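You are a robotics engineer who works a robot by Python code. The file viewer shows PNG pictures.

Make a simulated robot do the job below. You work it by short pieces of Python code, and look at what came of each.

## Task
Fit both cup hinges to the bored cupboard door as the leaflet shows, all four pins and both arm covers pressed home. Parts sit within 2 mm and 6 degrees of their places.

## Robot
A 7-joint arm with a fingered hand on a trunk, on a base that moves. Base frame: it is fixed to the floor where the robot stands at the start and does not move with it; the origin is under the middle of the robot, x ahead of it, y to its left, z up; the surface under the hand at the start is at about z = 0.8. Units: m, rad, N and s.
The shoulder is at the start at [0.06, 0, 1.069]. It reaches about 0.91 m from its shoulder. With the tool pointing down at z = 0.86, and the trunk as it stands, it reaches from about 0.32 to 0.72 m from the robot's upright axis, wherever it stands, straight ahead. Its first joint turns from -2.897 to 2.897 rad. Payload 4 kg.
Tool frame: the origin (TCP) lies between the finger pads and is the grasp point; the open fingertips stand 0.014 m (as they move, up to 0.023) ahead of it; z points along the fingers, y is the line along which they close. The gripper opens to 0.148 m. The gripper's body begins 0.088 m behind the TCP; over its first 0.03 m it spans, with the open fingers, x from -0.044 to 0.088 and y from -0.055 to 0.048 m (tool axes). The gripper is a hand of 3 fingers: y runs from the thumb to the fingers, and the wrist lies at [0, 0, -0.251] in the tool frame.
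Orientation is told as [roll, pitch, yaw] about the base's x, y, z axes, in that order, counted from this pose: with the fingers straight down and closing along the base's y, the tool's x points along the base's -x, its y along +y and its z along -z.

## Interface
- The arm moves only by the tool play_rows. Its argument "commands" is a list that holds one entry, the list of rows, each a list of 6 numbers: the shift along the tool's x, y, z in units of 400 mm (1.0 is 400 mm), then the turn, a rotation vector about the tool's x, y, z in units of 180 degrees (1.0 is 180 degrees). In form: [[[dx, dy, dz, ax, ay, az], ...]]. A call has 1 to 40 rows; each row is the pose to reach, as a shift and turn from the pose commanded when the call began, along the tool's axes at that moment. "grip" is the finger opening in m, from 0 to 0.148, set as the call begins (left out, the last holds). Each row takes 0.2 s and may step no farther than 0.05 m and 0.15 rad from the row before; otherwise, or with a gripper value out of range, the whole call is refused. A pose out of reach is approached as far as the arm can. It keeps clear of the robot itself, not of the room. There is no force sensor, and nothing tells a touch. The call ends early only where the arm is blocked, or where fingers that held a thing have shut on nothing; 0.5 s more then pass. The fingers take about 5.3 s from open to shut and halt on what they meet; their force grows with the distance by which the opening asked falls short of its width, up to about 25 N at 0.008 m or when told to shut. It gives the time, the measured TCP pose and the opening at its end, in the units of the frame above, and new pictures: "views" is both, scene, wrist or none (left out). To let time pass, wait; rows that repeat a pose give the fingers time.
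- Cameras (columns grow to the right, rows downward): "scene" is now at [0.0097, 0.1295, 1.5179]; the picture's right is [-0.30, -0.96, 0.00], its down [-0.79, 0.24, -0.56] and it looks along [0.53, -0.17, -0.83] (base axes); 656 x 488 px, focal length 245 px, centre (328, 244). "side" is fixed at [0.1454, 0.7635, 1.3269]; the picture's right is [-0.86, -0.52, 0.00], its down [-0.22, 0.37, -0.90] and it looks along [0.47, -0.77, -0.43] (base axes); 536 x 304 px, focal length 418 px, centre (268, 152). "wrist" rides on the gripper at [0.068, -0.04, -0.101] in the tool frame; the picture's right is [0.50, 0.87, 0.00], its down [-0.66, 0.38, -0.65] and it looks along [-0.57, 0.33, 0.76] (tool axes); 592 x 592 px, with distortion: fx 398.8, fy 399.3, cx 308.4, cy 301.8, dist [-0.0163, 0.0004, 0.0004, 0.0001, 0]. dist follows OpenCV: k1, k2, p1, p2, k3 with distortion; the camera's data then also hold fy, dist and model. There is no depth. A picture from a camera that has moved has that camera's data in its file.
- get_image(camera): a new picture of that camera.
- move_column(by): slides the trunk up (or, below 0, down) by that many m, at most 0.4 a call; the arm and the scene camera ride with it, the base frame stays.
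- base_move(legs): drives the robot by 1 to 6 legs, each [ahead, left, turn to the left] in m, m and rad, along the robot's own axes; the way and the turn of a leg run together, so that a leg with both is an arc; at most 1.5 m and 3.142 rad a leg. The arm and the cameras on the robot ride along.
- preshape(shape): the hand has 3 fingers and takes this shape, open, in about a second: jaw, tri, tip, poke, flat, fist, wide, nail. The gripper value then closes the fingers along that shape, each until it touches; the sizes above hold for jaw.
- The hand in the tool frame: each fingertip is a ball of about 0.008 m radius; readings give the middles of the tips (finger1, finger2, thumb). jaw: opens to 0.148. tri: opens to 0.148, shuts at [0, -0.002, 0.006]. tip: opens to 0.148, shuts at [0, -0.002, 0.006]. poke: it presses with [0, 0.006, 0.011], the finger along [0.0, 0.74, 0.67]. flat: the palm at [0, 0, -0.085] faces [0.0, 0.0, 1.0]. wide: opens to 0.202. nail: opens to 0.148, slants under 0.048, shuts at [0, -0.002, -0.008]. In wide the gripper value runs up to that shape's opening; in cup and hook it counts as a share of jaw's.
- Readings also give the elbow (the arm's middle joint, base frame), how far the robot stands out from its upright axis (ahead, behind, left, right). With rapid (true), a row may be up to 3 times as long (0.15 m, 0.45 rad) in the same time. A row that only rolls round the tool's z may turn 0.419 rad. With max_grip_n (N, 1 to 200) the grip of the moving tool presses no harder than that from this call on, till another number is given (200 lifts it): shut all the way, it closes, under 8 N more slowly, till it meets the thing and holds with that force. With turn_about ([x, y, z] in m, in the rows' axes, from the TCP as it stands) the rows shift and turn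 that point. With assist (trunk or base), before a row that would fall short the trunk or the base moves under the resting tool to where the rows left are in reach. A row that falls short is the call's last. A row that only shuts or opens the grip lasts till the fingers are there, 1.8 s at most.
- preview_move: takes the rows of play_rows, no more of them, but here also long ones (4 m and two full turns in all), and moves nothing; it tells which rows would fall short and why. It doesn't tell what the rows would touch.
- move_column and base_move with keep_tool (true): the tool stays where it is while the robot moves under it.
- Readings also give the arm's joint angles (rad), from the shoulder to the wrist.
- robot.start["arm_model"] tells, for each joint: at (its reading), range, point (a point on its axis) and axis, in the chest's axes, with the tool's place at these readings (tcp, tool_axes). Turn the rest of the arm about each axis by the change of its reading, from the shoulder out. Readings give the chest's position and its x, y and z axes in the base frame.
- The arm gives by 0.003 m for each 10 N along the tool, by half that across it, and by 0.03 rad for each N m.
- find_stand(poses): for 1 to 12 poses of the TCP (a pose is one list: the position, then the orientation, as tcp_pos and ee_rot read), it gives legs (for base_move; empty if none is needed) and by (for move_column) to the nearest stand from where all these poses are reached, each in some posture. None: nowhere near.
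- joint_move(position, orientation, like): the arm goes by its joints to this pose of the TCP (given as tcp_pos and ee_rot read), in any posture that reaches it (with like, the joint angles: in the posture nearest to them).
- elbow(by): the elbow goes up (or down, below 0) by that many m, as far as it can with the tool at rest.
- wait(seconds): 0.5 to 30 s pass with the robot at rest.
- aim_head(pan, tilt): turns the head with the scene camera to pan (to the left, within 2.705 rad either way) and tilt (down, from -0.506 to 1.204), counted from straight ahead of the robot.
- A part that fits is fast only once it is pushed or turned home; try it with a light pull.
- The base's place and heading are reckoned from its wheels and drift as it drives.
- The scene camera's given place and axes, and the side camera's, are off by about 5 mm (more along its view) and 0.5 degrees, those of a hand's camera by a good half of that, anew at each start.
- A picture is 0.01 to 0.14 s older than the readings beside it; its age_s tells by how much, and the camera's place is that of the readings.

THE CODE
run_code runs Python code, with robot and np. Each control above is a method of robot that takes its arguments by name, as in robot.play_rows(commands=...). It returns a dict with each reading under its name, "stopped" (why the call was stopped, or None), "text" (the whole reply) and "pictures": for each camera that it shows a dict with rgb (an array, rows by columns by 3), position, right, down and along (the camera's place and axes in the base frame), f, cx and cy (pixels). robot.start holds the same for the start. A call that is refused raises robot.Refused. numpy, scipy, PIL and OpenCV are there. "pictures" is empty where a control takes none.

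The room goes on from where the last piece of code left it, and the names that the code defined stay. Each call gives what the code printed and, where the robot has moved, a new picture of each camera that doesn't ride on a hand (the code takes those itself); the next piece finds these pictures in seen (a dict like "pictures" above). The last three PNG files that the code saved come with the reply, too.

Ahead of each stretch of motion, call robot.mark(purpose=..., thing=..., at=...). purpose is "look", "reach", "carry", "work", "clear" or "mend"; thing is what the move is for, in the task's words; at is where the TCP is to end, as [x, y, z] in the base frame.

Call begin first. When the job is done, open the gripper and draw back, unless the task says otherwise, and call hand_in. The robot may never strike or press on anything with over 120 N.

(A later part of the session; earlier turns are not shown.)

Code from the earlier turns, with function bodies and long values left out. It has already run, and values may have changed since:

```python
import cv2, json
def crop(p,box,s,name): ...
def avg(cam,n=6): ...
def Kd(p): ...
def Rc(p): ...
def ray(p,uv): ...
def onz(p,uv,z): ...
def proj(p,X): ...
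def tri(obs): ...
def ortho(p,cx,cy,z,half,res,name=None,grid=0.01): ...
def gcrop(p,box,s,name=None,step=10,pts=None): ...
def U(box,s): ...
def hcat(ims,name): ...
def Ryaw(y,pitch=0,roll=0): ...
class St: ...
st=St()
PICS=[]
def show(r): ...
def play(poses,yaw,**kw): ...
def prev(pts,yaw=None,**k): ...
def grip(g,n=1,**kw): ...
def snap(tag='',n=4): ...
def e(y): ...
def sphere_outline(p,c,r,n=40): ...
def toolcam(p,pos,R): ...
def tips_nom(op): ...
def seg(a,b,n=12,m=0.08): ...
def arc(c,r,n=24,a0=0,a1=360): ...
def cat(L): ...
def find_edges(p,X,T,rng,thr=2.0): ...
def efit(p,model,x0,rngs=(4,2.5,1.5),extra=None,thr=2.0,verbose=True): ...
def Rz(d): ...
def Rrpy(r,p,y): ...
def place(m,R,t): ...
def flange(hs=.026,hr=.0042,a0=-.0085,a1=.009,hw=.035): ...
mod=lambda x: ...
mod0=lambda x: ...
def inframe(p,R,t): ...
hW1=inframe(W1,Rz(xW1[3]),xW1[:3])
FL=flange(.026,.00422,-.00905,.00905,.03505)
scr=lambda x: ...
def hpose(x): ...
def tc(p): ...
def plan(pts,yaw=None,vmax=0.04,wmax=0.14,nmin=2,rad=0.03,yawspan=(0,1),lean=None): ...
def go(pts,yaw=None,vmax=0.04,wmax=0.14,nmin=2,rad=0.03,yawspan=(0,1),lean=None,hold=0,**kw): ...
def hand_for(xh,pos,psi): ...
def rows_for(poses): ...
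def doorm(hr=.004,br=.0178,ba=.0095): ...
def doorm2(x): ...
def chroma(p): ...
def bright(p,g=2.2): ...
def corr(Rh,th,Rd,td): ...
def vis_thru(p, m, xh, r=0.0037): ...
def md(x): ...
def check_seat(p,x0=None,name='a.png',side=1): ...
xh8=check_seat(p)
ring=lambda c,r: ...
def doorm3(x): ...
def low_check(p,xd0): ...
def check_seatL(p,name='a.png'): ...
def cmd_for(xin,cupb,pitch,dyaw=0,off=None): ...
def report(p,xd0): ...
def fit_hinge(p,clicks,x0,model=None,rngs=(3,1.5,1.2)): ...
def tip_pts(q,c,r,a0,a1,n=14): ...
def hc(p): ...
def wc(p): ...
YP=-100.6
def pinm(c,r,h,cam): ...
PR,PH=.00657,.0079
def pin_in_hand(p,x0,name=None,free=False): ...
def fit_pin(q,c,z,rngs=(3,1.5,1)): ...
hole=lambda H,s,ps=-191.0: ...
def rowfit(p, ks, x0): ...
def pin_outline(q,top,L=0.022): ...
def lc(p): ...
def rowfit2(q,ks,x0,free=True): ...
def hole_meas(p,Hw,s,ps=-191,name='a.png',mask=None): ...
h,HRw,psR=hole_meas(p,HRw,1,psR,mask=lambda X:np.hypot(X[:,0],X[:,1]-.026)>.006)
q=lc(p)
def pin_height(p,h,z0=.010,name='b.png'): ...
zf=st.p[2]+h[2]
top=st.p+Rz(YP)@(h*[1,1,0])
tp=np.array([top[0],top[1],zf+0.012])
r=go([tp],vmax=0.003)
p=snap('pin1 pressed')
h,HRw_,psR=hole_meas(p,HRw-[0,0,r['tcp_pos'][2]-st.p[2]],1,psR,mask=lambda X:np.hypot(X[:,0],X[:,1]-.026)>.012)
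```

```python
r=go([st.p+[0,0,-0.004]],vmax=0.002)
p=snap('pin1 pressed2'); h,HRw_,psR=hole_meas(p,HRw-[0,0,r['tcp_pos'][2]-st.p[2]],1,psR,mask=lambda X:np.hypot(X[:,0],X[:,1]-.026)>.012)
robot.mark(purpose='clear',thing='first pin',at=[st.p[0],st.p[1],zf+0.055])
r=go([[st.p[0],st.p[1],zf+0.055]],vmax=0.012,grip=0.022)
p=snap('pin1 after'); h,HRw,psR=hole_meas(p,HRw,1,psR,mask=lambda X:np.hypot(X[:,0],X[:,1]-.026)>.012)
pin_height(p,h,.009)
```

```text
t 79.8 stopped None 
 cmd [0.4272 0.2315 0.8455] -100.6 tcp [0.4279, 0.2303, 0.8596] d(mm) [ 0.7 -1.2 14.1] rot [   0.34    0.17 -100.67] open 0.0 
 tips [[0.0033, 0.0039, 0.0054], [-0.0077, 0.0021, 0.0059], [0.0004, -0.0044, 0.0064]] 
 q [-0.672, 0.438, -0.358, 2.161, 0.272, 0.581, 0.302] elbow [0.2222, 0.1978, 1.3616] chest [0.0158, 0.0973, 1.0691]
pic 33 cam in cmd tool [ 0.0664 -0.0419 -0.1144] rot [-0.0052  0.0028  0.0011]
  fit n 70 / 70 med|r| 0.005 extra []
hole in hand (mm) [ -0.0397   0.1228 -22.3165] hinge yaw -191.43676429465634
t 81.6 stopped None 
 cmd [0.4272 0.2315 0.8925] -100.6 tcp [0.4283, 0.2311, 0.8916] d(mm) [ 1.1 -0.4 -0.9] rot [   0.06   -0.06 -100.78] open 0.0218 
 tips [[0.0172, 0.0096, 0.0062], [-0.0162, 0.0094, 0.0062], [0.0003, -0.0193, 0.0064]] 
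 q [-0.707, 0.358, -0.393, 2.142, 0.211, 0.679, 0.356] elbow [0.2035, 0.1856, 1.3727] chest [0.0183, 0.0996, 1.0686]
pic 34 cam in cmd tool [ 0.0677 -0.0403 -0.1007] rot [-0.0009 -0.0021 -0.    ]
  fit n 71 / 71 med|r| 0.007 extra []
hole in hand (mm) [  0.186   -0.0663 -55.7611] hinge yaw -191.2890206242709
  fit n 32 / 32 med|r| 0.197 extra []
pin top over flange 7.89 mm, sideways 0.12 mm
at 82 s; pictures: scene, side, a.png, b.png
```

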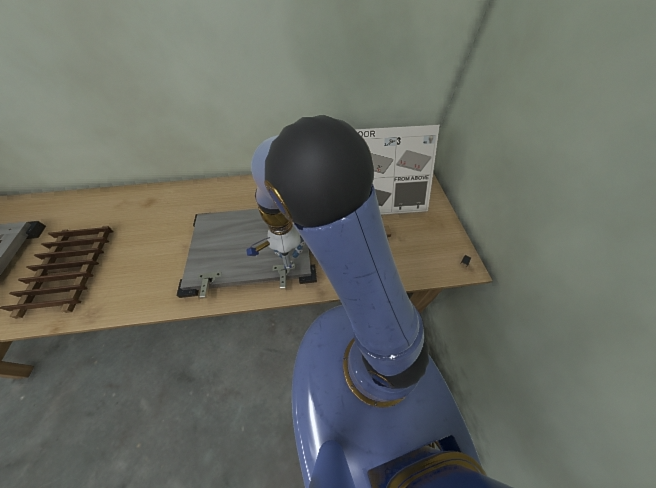

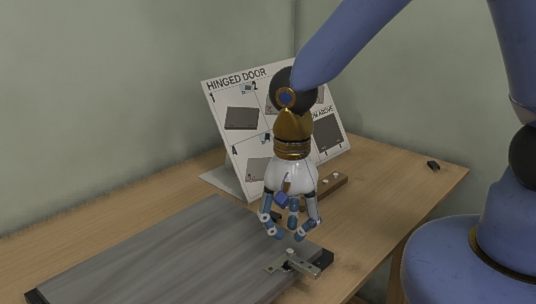

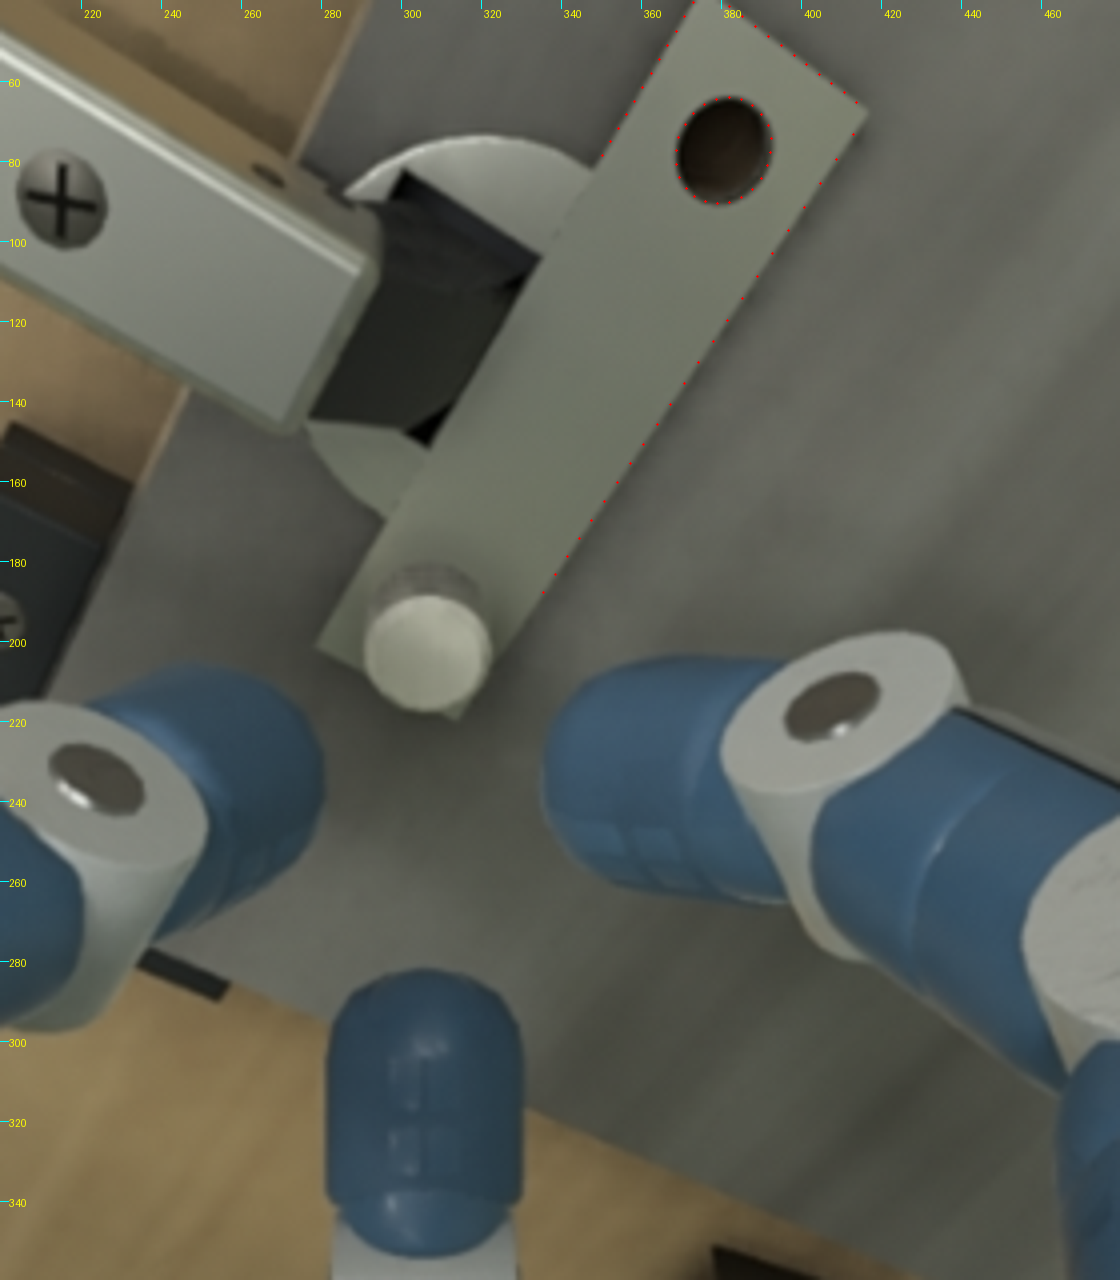

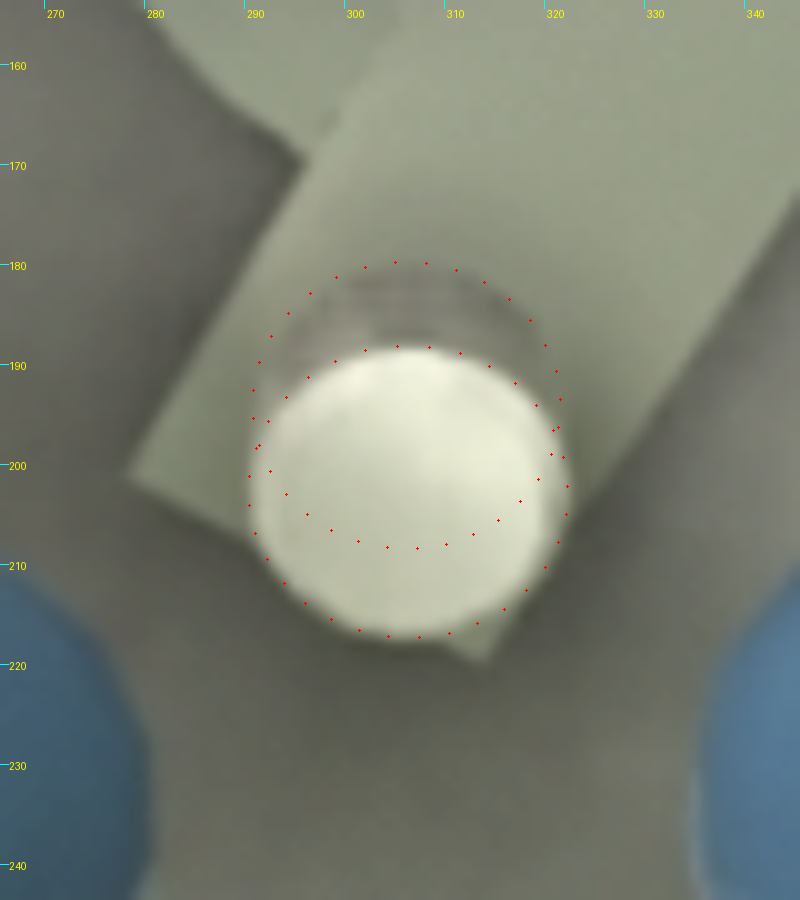

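```python
pincmd=[np.array([0.5078,0.0209,0.8335])+Rz(YP)@[0.0002,0.0003,0]+k*0.045*e(YP-0.13) for k in range(4)]
def pin_fit(p,n,zg,name='a.png'):
    # next pin and those beyond it; depth tied to the known height
    q=lc(p); ks=list(range(n))
    mod=lambda x:cat([pinm(np.array(x[:3])+k*0.045*e(-0.13),.00659,.00795,q['position']) for k in ks])
    x,_=efit(q,mod,[0,0,zg],(7,4,2,1.2),extra=lambda x:[(x[2]-zg)*600]); print('pin top in hand',x*1000)
    if name: gcrop(p,(170,170,400,400),4,name,20,proj(q,mod(x)[0]))
    return x
def to_pin(k,nm):
    g=pincmd[k]; robot.mark(purpose='reach',thing=nm,at=g.tolist())
    d=(st.p-g)*[1,1,0]; d/=np.linalg.norm(d)
    r=go([g+d*0.015+[0,0,0.055],g+[0,0,0.016]],vmax=0.035,rad=0.035,grip=0.022)
    p=snap(nm+' above'); return pin_fit(p,4-k,0.8250-r['tcp_pos'][2])
x=to_pin(1,'second pin')
```

```text
t 84.3 stopped None 
 cmd [ 0.4997 -0.0236  0.8495] -100.6 tcp [0.4984, -0.0262, 0.8478] d(mm) [-1.3 -2.6 -1.7] rot [   0.     -0.06 -100.78] open 0.0214 
 tips [[0.0168, 0.0092, 0.0066], [-0.0162, 0.0094, 0.0062], [0.0003, -0.0193, 0.0064]] 
 q [-0.037, 0.604, -0.403, 1.916, 0.354, 0.691, -0.393] elbow [0.2962, 0.0915, 1.3263] chest [0.0183, 0.0994, 1.0687]
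pic 35 cam in cmd tool [ 0.0659 -0.0421 -0.1009] rot [-0.0001 -0.0019  0.0001]
  fit n 130 / 132 med|r| 0.098 extra [-0.75]
pin top in hand [ -1.558    0.6784 -24.045 ]
at 84 s; pictures: scene, side, a.png
```

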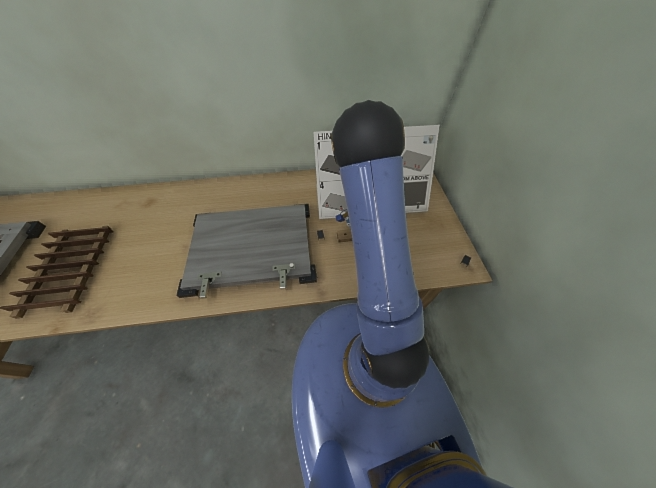

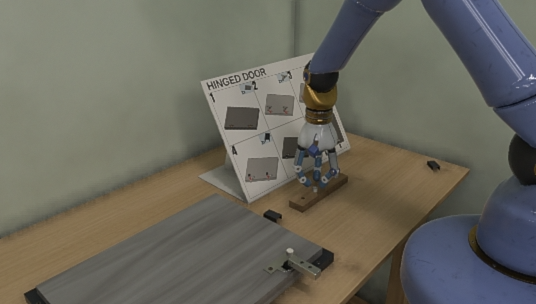

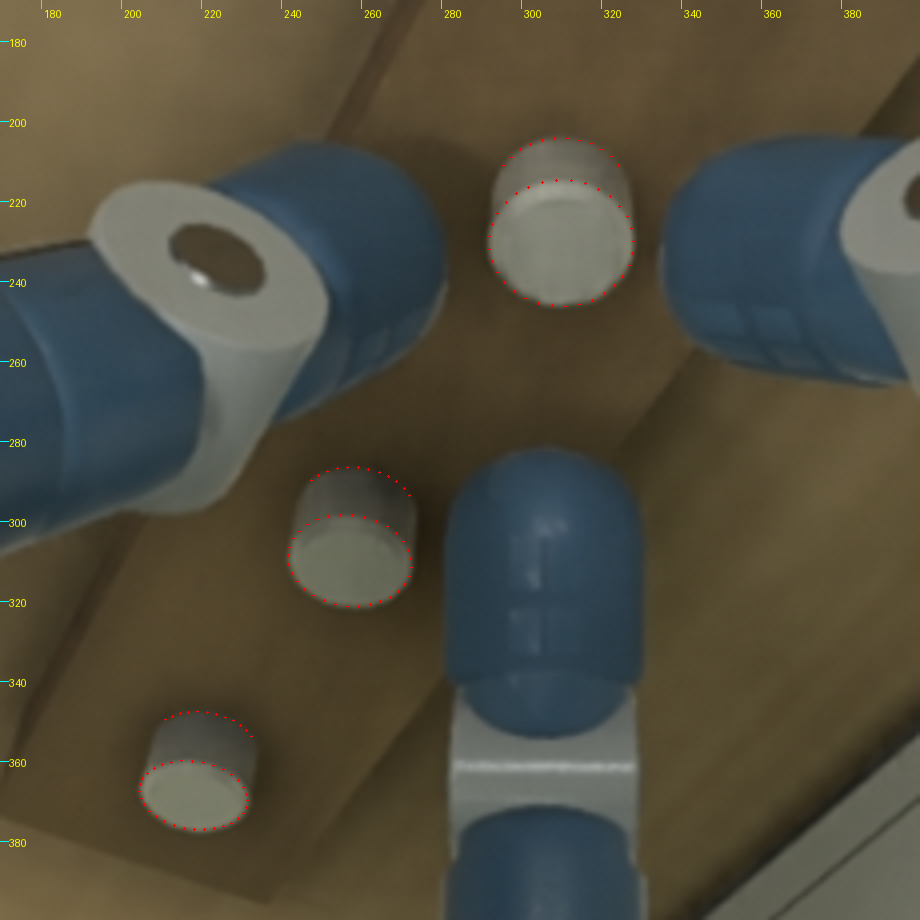

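```python
def grab_pin(x,nm):
    tp=st.p+Rz(YP)@(x-[0.0001,0.0002,-0.0083])
    r=go([tp+[0,0,0.009],tp],vmax=0.005,rad=0.002)
    r=grip(0.0,max_grip_n=8)
    p=snap(nm+' gripped')
    hcat([gcrop(bright(p_,1.6),(273,200,345,290),8,None,10) for p_ in (PICS[24],p)],'a.png'); return p
p=grab_pin(x,'second pin')
print(rowfit2(lc(p),[1,2],[0,0,-.0095,0],False))
# refine screws
cams=[hW1]
for i in (26,27,34):
    h_,Hw_,ps_=hole_meas(PICS[i],HRw,1,psR,None,mask=lambda X:np.hypot(X[:,0],X[:,1]-.026)>(.012 if i==34 else 0))
    cams.append(inframe(wc(PICS[i]),Rz(ps_),Hw_))
for i,x0 in ((8,xh8),):
    x4,_=efit(PICS[i],lambda x:place(FL,Rz(x[3]),x[:3]),x0[:4],(2,1.2)); cams.append(inframe(PICS[i],Rz(x4[3]),x4[:3]))
SC=[]
for a0 in (.0479,.0649):
    obs=[]
    for c in cams:
        x_,_=efit(c,lambda x:arc([x[0],x[1],.024],x[2],24),[a0,0,.0034],(3,1.5,1),verbose=False); obs.append((c,proj(c,[x_[0],x_[1],.024])[0])); print(x_*1000)
    X,err=tri(obs); print('screw',X*1000,err); SC.append(X)
```

```text
t 85.8 stopped None 
 cmd [ 0.5005 -0.022   0.8338] -100.6 tcp [0.4995, -0.024, 0.834] d(mm) [-1.  -2.   0.2] rot [   0.     -0.17 -100.78] open 0.0214 
 tips [[0.0168, 0.0092, 0.0066], [-0.0162, 0.0094, 0.0062], [0.0003, -0.0193, 0.0064]] 
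 q [-0.03, 0.635, -0.386, 1.916, 0.37, 0.658, -0.398] elbow [0.3067, 0.0894, 1.3198] chest [0.0183, 0.0995, 1.0687]
t 87.3 stopped None 
 cmd [ 0.5005 -0.022   0.8338] -100.6 tcp [0.4995, -0.024, 0.8342] d(mm) [-1.  -2.   0.4] rot [   0.     -0.17 -100.78] open 0.0073 
 tips [[0.009, 0.0051, 0.0058], [-0.0111, 0.0054, 0.0061], [-0.0001, -0.0115, 0.006]] 
 q [-0.031, 0.635, -0.387, 1.916, 0.368, 0.66, -0.398] elbow [0.3067, 0.0894, 1.3198] chest [0.0183, 0.0995, 1.0687]
pic 36 cam in cmd tool [ 0.0683 -0.0409 -0.1021] rot [-0.0001 -0.002   0.0011]
[  1.9159  -0.1041 -10.3532  -0.1627  -0.       6.6004   7.9595]
  fit n 121 / 121 med|r| 0.004 extra []
hole in hand (mm) [ -1.9876  -1.0342 -45.2014] hinge yaw -191.3572608042615
  fit n 92 / 92 med|r| 0.012 extra []
hole in hand (mm) [ -0.1447   0.0592 -34.6191] hinge yaw -191.4197847125836
  fit n 71 / 71 med|r| 0.007 extra []
hole in hand (mm) [  0.1872  -0.0612 -55.7751] hinge yaw -191.2864441445524
  fit n 116 / 126 med|r| 0.008 extra []
[47.6056 -0.1503  3.3749]
[47.6339  0.297   3.4895]
[47.5394  0.2606  3.4942]
[47.4502  0.2694  3.4856]
[47.5192 -0.1317  3.4596]
screw [47.496   0.0362 24.2462] [0.24, 0.21, 0.13, 0.16, 0.24]
[64.5499 -0.1734  3.3225]
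[64.6517  0.3148  3.4806]
[64.5404  0.3227  3.4771]
[64.4381  0.3308  3.4715]
[64.3656 -0.1679  3.4271]
screw [64.4744  0.0827 24.1356] [0.28, 0.22, 0.18, 0.21, 0.3]
at 87 s; pictures: scene, side, a.png
```

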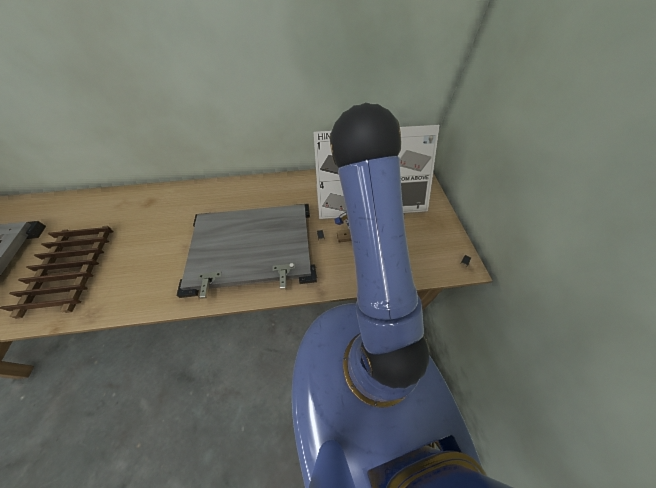

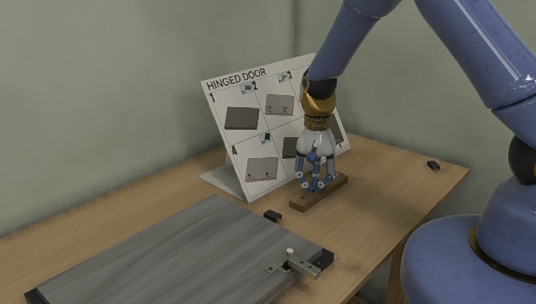

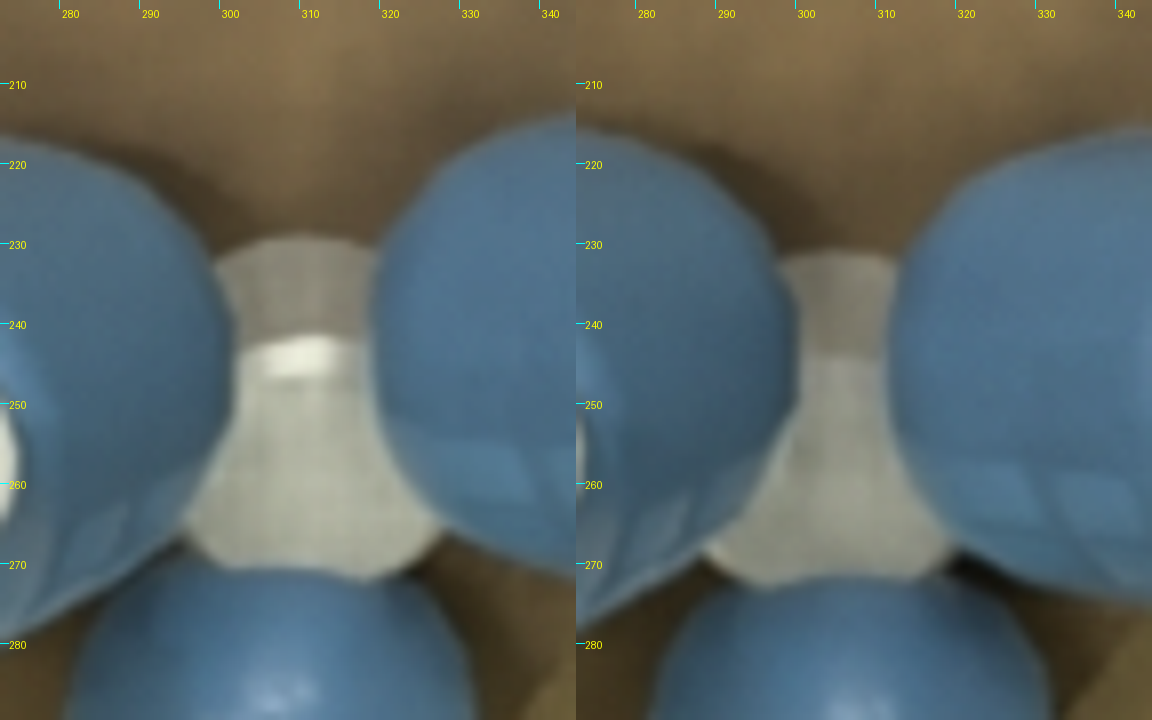

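```python
h2=hole(HRw,-1,psR)
robot.mark(purpose='carry',thing='second pin',at=[h2[0],h2[1],0.855])
r=go([st.p+[0,0,0.009]],vmax=0.004)
p=snap('pin2 half')
hcat([gcrop(bright(p_,1.6),(273,200,345,290),7,None,10) for p_ in (PICS[25],PICS[36],p)],'a.png')
print(rowfit2(lc(p),[1,2],[0.001,0,-.0185,0],False))
```

```text
t 88.4 stopped None 
 cmd [ 0.5005 -0.022   0.8428] -100.6 tcp [0.499, -0.023, 0.8431] d(mm) [-1.5 -1.   0.3] rot [   0.     -0.17 -100.78] open 0.0089 
 tips [[0.009, 0.0051, 0.0058], [-0.0111, 0.0054, 0.0061], [-0.0001, -0.0115, 0.006]] 
 q [-0.035, 0.616, -0.394, 1.916, 0.36, 0.677, -0.393] elbow [0.2995, 0.0907, 1.3227] chest [0.0184, 0.0995, 1.0687]
pic 37 cam in cmd tool [ 0.0666 -0.0413 -0.1004] rot [-0.0008 -0.0019  0.0015]
[  1.301    0.0916 -18.4755  -0.2779   0.       6.6068   7.9791]
at 88 s; pictures: scene, side, a.png
```

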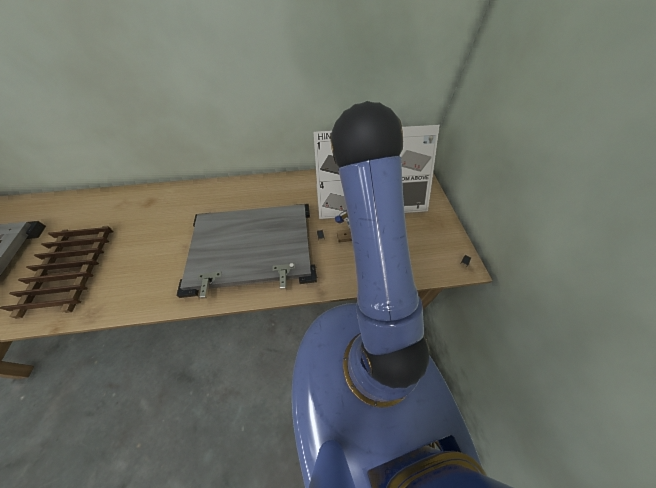

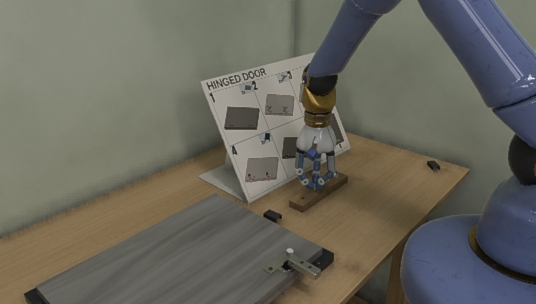

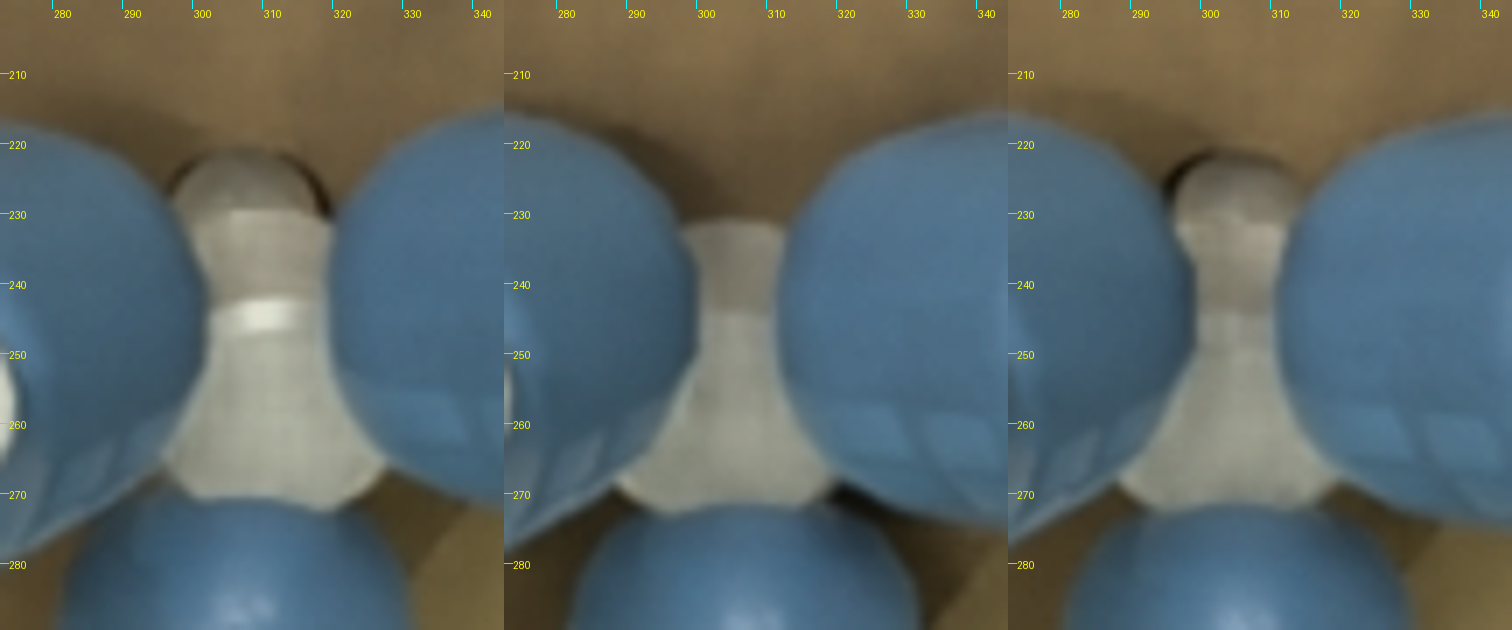

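```python
SCM=cat([arc([.04755,0,.0244],.00347,24),arc([.06455,0,.0244],.00347,24)])
def hole_meas(p,Hw,s,ps=-191,name='a.png',pins=(),dz=0):
    q=lc(p); x0=[*(Rz(YP).T@(np.array(Hw)-p['cp']-[0,0,dz])),ps-YP]
    M=cat([FL,SCM]) if s<0 else FL
    k=np.ones(len(M[0]),bool); X=place(M,Rz(x0[3]),x0[:3])[0]; uv=proj(q,X)
    a=p['rgb'].astype(float); blue=cv2.dilate(((a[...,2]-a[...,0])>12).astype(np.uint8),np.ones((9,9),np.uint8))>0
    blue[217:275,292:323]=True; blue[212:,:270]=True; blue[195:,350:]=True
    ui=np.clip(uv.round().astype(int),0,591); k&=~blue[ui[:,1],ui[:,0]]
    for sp in pins:
        for z in (0,.004,.008,.012):
            c=proj(q,np.array(x0[:3])+sp*.026*e(x0[3]+90)+[0,0,z])[0]; k&=np.linalg.norm(uv-c,axis=1)>22
    m=(M[0][k],M[1][k])
    x,_=efit(q,lambda x:place(m,Rz(x[3]),x[:3]),x0,(7,4,2,1.2))
    h=x[:3]+s*0.026*e(x[3]+90); print('hole in hand (mm)',h*1000,'hinge yaw',x[3]+YP,'flange z cmd',p['cp'][2]+h[2])
    if name: gcrop(p,(200,40,480,360) if s>0 else (40,40,440,400),4 if s>0 else 3,name,20,proj(q,place(m,Rz(x[3]),x[:3])[0]))
    return h,p['cp']+Rz(YP)@x[:3],x[3]+YP
r=go([st.p+[0,0,0.052],h2+[0.008,-0.02,0.06],h2+[0,0,0.046]],vmax=0.028,rad=0.025)
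p=snap('pin2 hover'); h,HRw,psR=hole_meas(p,HRw,-1,psR,pins=(1,))
hcat([gcrop(bright(p_,1.6),(273,180,345,290),7,None,10) for p_ in (PICS[26],PICS[37],p)],'b.png')
```

```text
t 92.1 stopped None 
 cmd [0.4373 0.2823 0.8827] -100.6 tcp [0.4374, 0.2801, 0.8821] d(mm) [ 0.1 -2.2 -0.6] rot [   0.     -0.17 -100.78] open 0.0073 
 tips [[0.0097, 0.0046, 0.0064], [-0.0111, 0.0054, 0.0061], [0.0005, -0.011, 0.0065]] 
 q [-0.778, 0.445, -0.365, 2.04, 0.237, 0.696, 0.447] elbow [0.211, 0.2109, 1.3577] chest [0.0186, 0.0982, 1.0686]
pic 38 cam in cmd tool [ 0.0667 -0.0411 -0.1003] rot [-0.0008 -0.0013  0.0014]
  fit n 66 / 66 med|r| 0.094 extra []
hole in hand (mm) [ -1.5685  -0.1192 -45.1214] hinge yaw -190.44815449330525 flange z cmd 0.8375692066410806
at 92 s; pictures: scene, side, a.png, b.png
```

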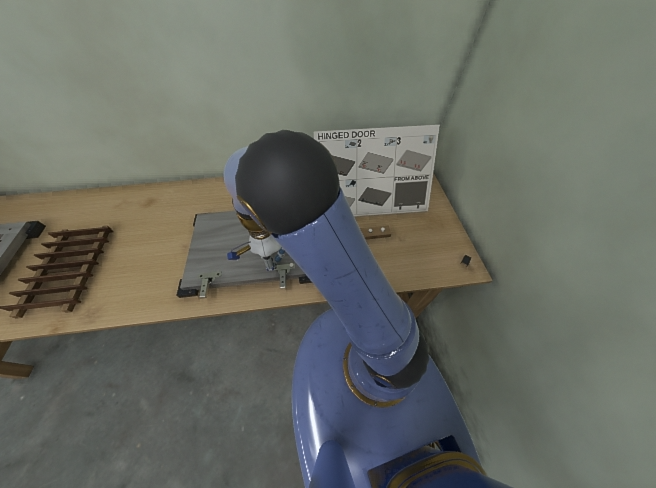

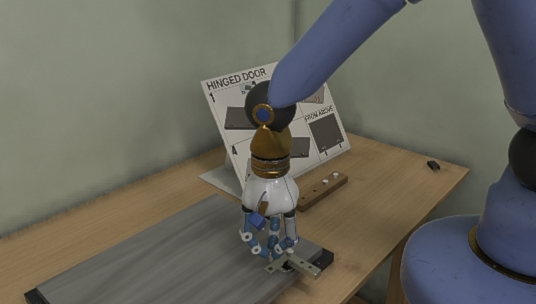

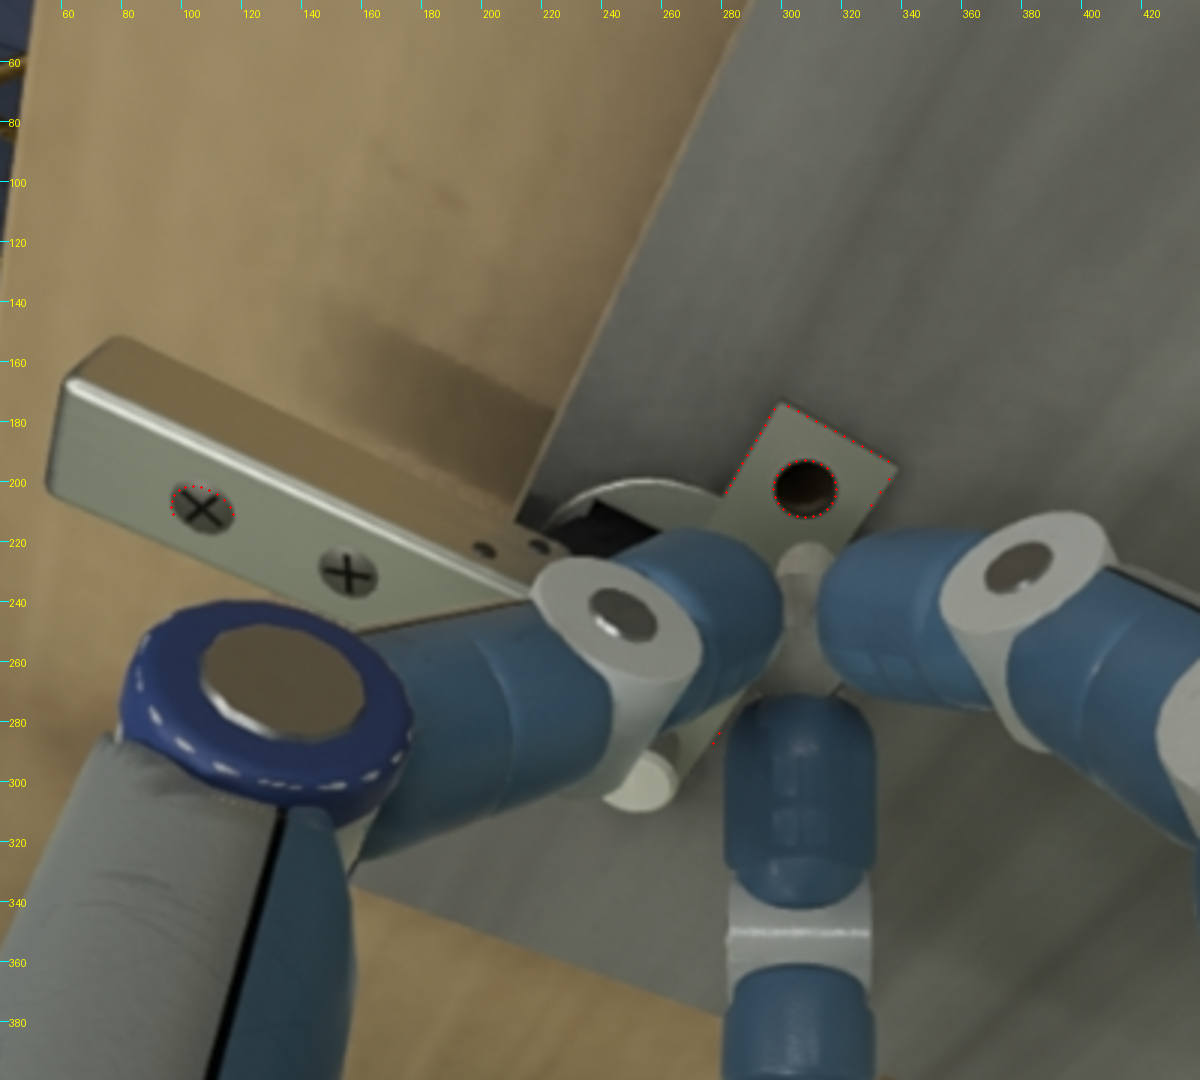

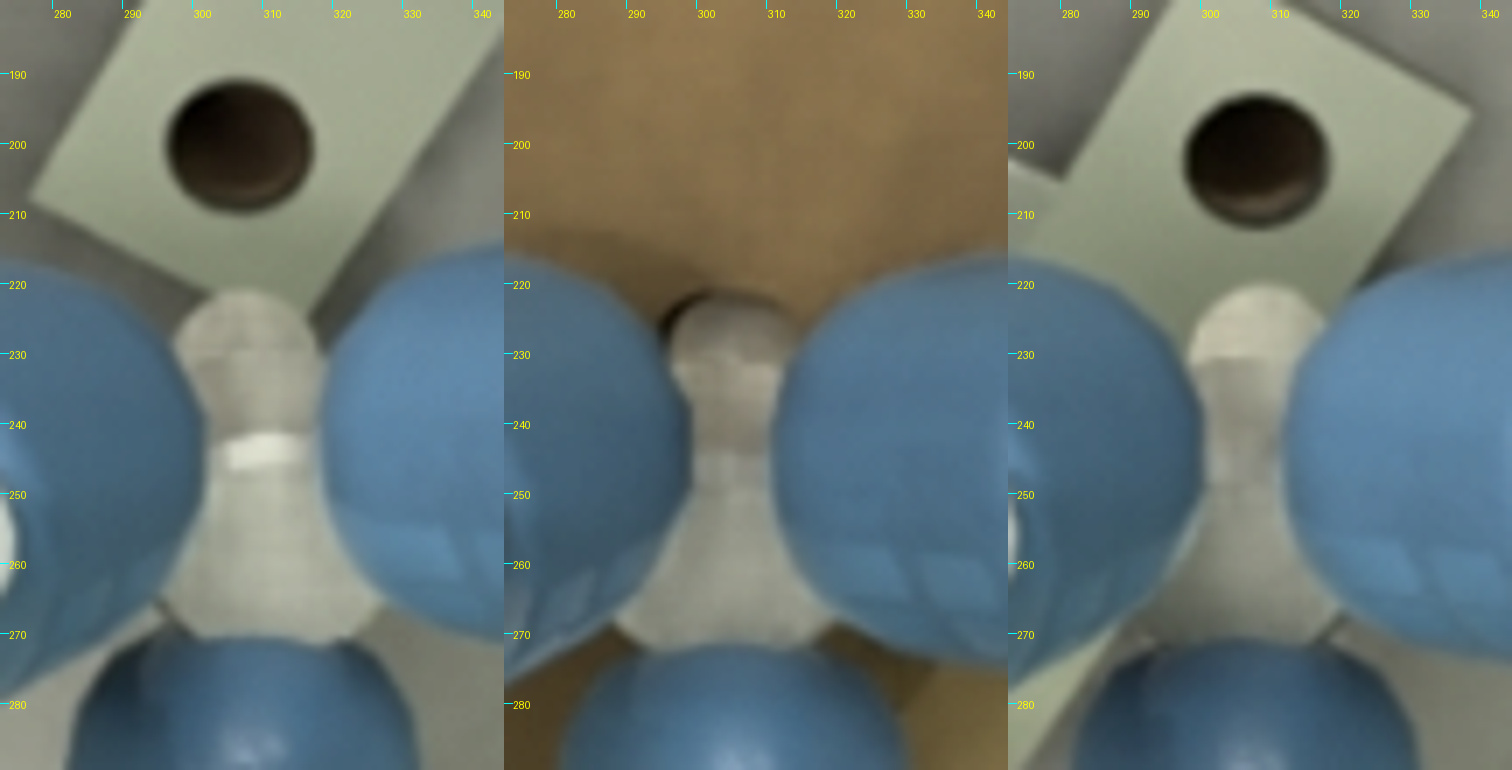

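```python
TH=np.zeros((592,592),np.uint8)
cv2.fillPoly(TH,[np.array([(60,265),(95,233),(165,240),(212,232),(222,218),(252,219),(272,211),(296,222),(300,217),(320,215),(345,208),(372,210),(392,202),(420,218),(591,240),(591,591),(0,591),(0,400)],np.int32)],1)
def hole_meas(p,Hw,s,ps=-191,name='a.png',pins=(),dz=0):
    q=lc(p); x0=[*(Rz(YP).T@(np.array(Hw)-p['cp']-[0,0,dz])),ps-YP]
    M=cat([FL,SCM]) if s<0 else FL
    a=p['rgb'].astype(float); blue=(cv2.dilate(((a[...,2]-a[...,0])>12).astype(np.uint8),np.ones((9,9),np.uint8))>0)|(TH>0)
    for it in range(2):
        X=place(M,Rz(x0[3]),x0[:3])[0]; uv=proj(q,X)
        ui=np.clip(uv.round().astype(int),0,591); k=~blue[ui[:,1],ui[:,0]]
        for sp in pins:
            for z in (0,.004,.008,.012):
                c=proj(q,np.array(x0[:3])+sp*.026*e(x0[3]+90)+[0,0,z])[0]; k&=np.linalg.norm(uv-c,axis=1)>19
        m=(M[0][k],M[1][k])
        x0,_=efit(q,lambda x:place(m,Rz(x[3]),x[:3]),x0,(8,5,2.5) if it==0 else (2,1.2),verbose=it==1)
    x=x0
    h=x[:3]+s*0.026*e(x[3]+90); print('hole in hand (mm)',h*1000,'hinge yaw %.2f'%(x[3]+YP),'flange z cmd %.4f'%(p['cp'][2]+h[2]))
    if name: gcrop(p,(200,40,480,360) if s>0 else (40,40,440,400),4 if s>0 else 3,name,20,proj(q,place(m,Rz(x[3]),x[:3])[0]))
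    return h,p['cp']+Rz(YP)@x[:3],x[3]+YP
def tip_meas(p,x0=(0,0.0005),z=-.0268,r=.00385):
    q=lc(p); mod=lambda x:arc([x[0],x[1],z],r,20,210-62,210+62)
    x,_=efit(q,mod,x0,(3,1.5,1)); print('tip in hand',x*1000)
    return np.array([x[0],x[1],0]),gcrop(bright(p,1.6),(280,185,340,280),8,None,10,proj(q,mod(x)[0]))
t1,i1=tip_meas(PICS[26]); t1b,i1b=tip_meas(PICS[27]); t2,i2=tip_meas(PICS[38]); hcat([i1,i1b,i2],'b.png')
h,HRw,psR=hole_meas(PICS[38],HRw,-1,-191,pins=(1,))
q=lc(PICS[38])
x,_=efit(q,lambda x:place(seg([x[0],-.075,-.0014],[x[0],-.02,-.0014],30),Rz(x[1]),h+0.026*e(x[1]+90)),[.032,-90],(3,1.5,1)); print('door edge from hole',x[0]*1000,'door yaw',x[1]+YP)
hf=inframe(bright(q,3),Rz(x[1]),h); ortho(hf,0.012,0,-0.0014,0.025,0.00005,'c.png',grid=.002)
```

```text
fit n 20 / 20 med|r| 0.051 extra []
tip in hand [0.1364 0.6848]
  fit n 20 / 20 med|r| 0.108 extra []
tip in hand [0.0909 0.6134]
  fit n 20 / 20 med|r| 0.15 extra []
tip in hand [-0.348   0.9547]
  fit n 93 / 96 med|r| 0.094 extra []
hole in hand (mm) [ -1.5609  -0.1368 -45.1509] hinge yaw -191.20 flange z cmd 0.8375
  fit n 30 / 30 med|r| 0.089 extra []
door edge from hole 32.35170362417199 door yaw -190.6287231190754
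at 92 s; pictures: b.png, a.png, c.png
```

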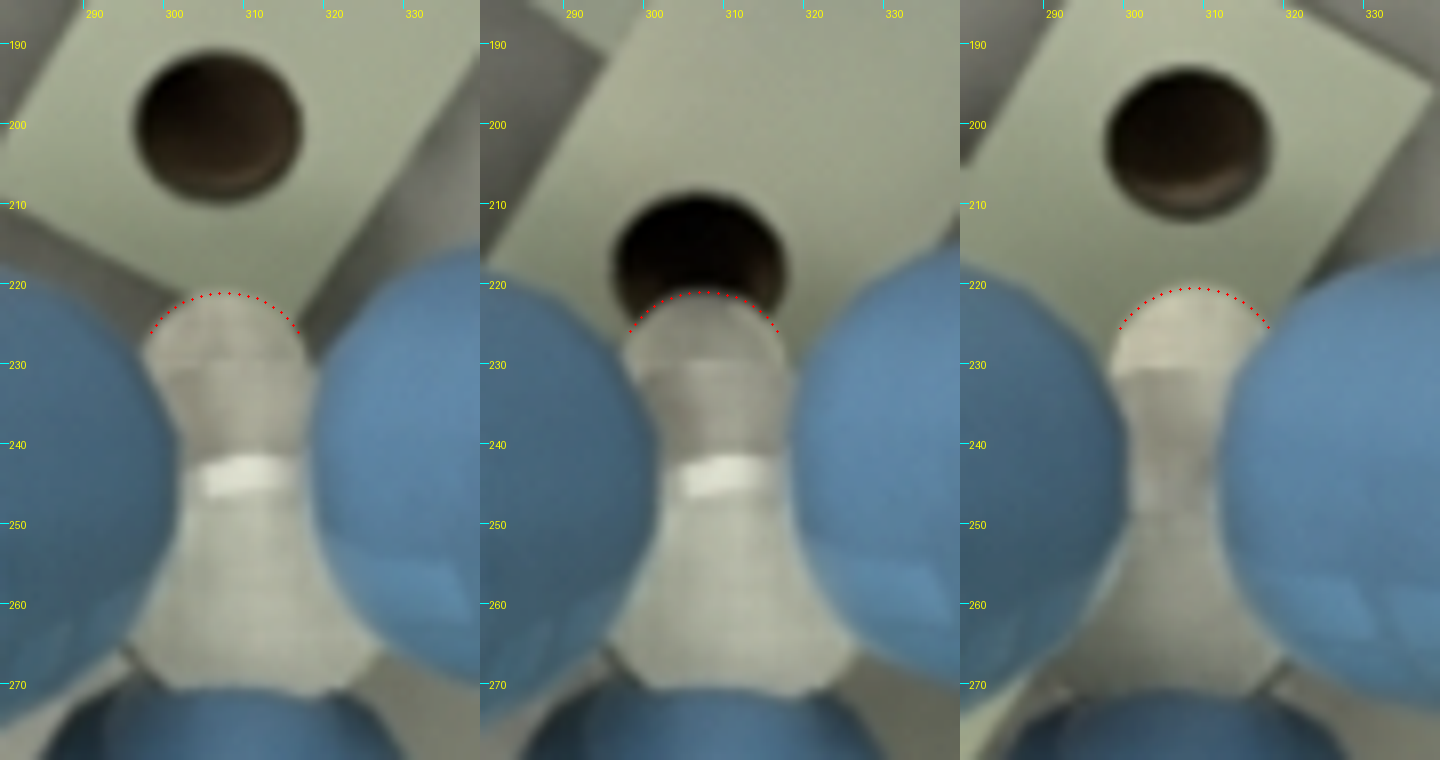

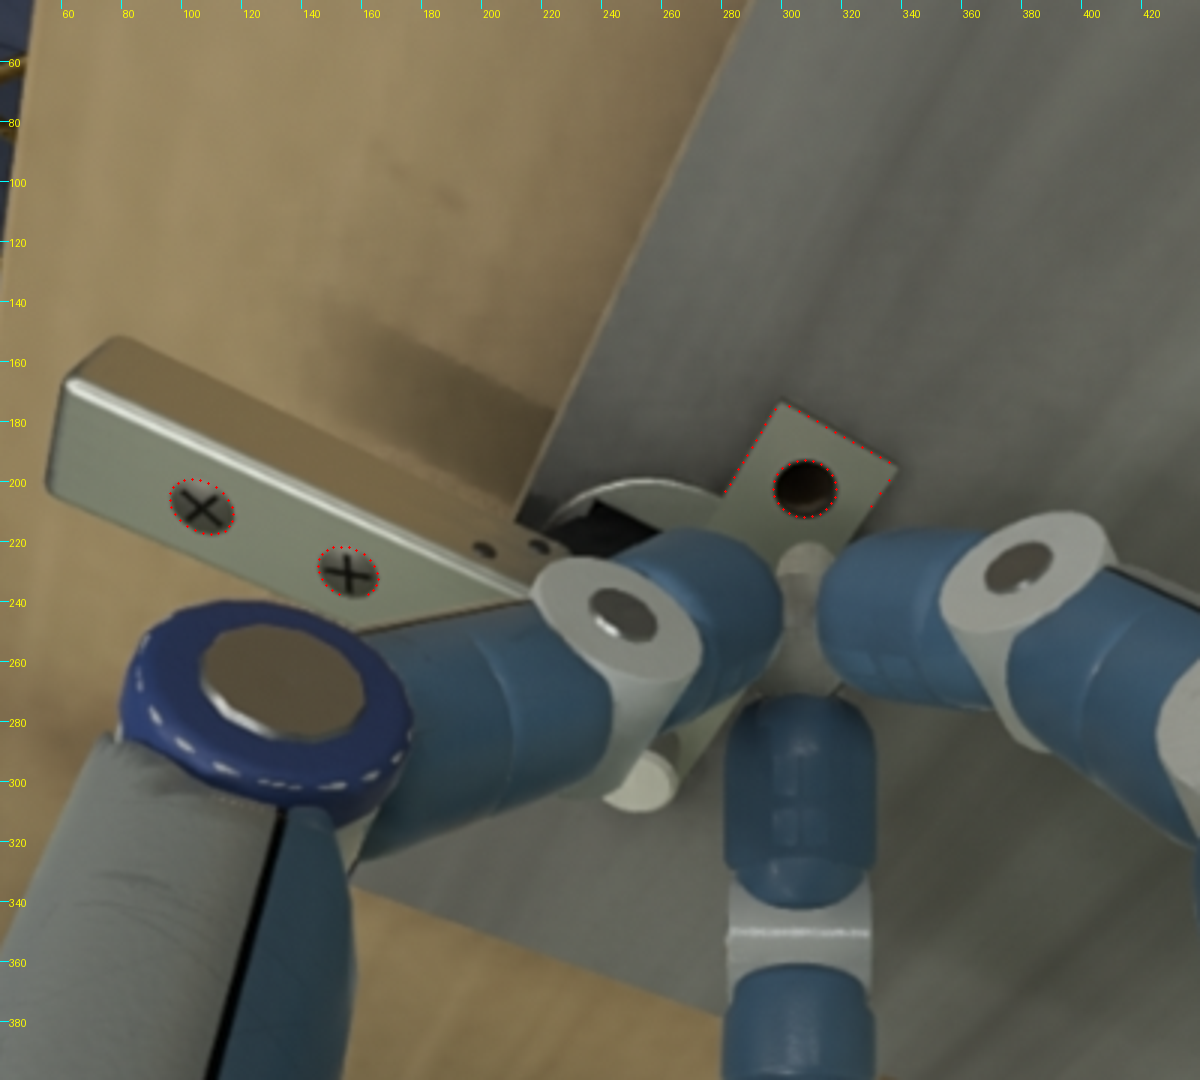

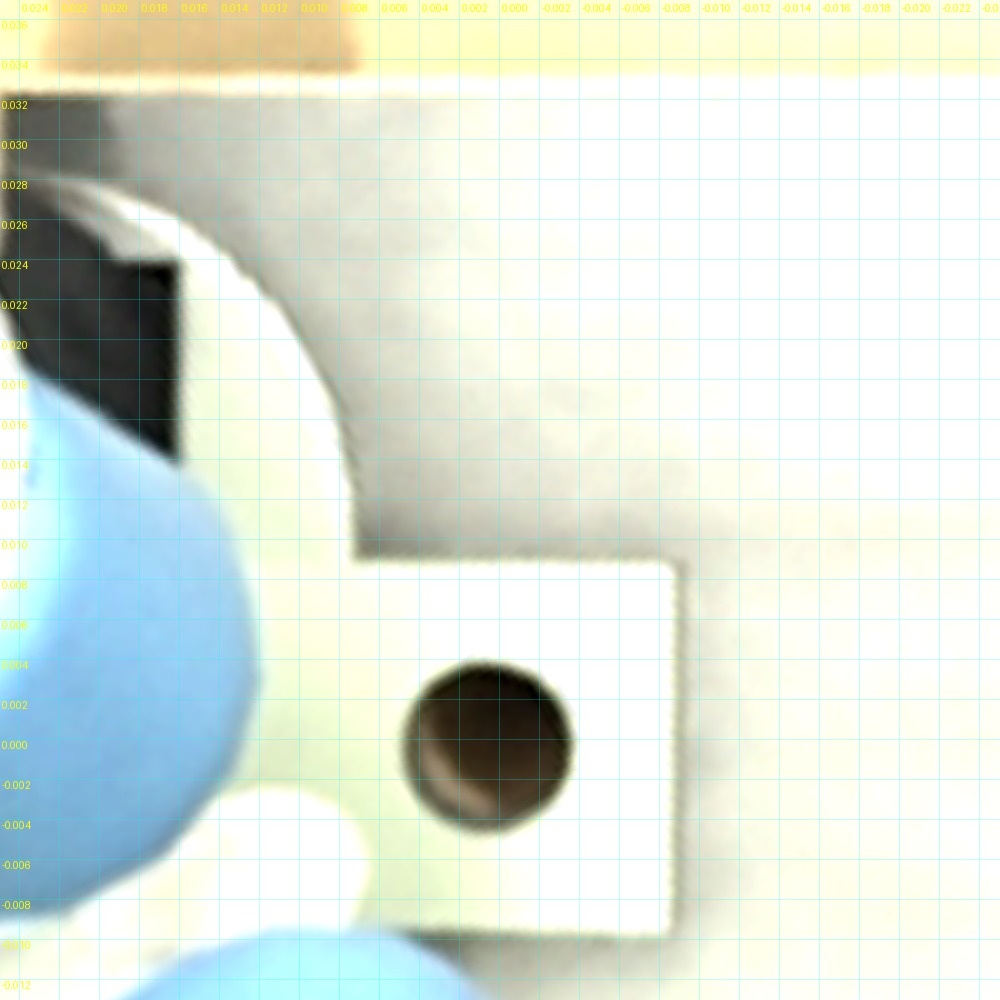

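```python
TIP=np.array([-0.0001,0.0011,0]); AIM=np.array([0,-0.0002,0])
tp=st.p+Rz(YP)@(h+AIM-TIP)+[0,0,0.033]
r=go([tp+[0,0,0.004],tp],vmax=0.004,rad=0.002)
p=snap('pin2 low'); h,HRw,psR=hole_meas(p,HRw,-1,psR,pins=(1,))
t2,i2=tip_meas(p,t2[:2]); i2.save('b.png')
```

```text
t 93.6 stopped None 
 cmd [0.4362 0.284  0.8705] -100.6 tcp [0.4361, 0.2823, 0.8691] d(mm) [-0.1 -1.7 -1.4] rot [   0.     -0.17 -100.78] open 0.0073 
 tips [[0.0097, 0.0046, 0.0064], [-0.0111, 0.0054, 0.0061], [0.0005, -0.011, 0.0065]] 
 q [-0.773, 0.469, -0.353, 2.046, 0.251, 0.668, 0.443] elbow [0.2167, 0.2183, 1.3552] chest [0.0186, 0.0982, 1.0686]
pic 39 cam in cmd tool [ 0.0672 -0.0413 -0.1004] rot [-0.0016 -0.0032 -0.0001]
  fit n 32 / 32 med|r| 0.101 extra []
hole in hand (mm) [  1.1303   1.7137 -33.839 ] hinge yaw -190.44 flange z cmd 0.8367
  fit n 20 / 20 med|r| 0.108 extra []
tip in hand [-0.4412  0.8957]
at 94 s; pictures: scene, side, a.png, b.png
```

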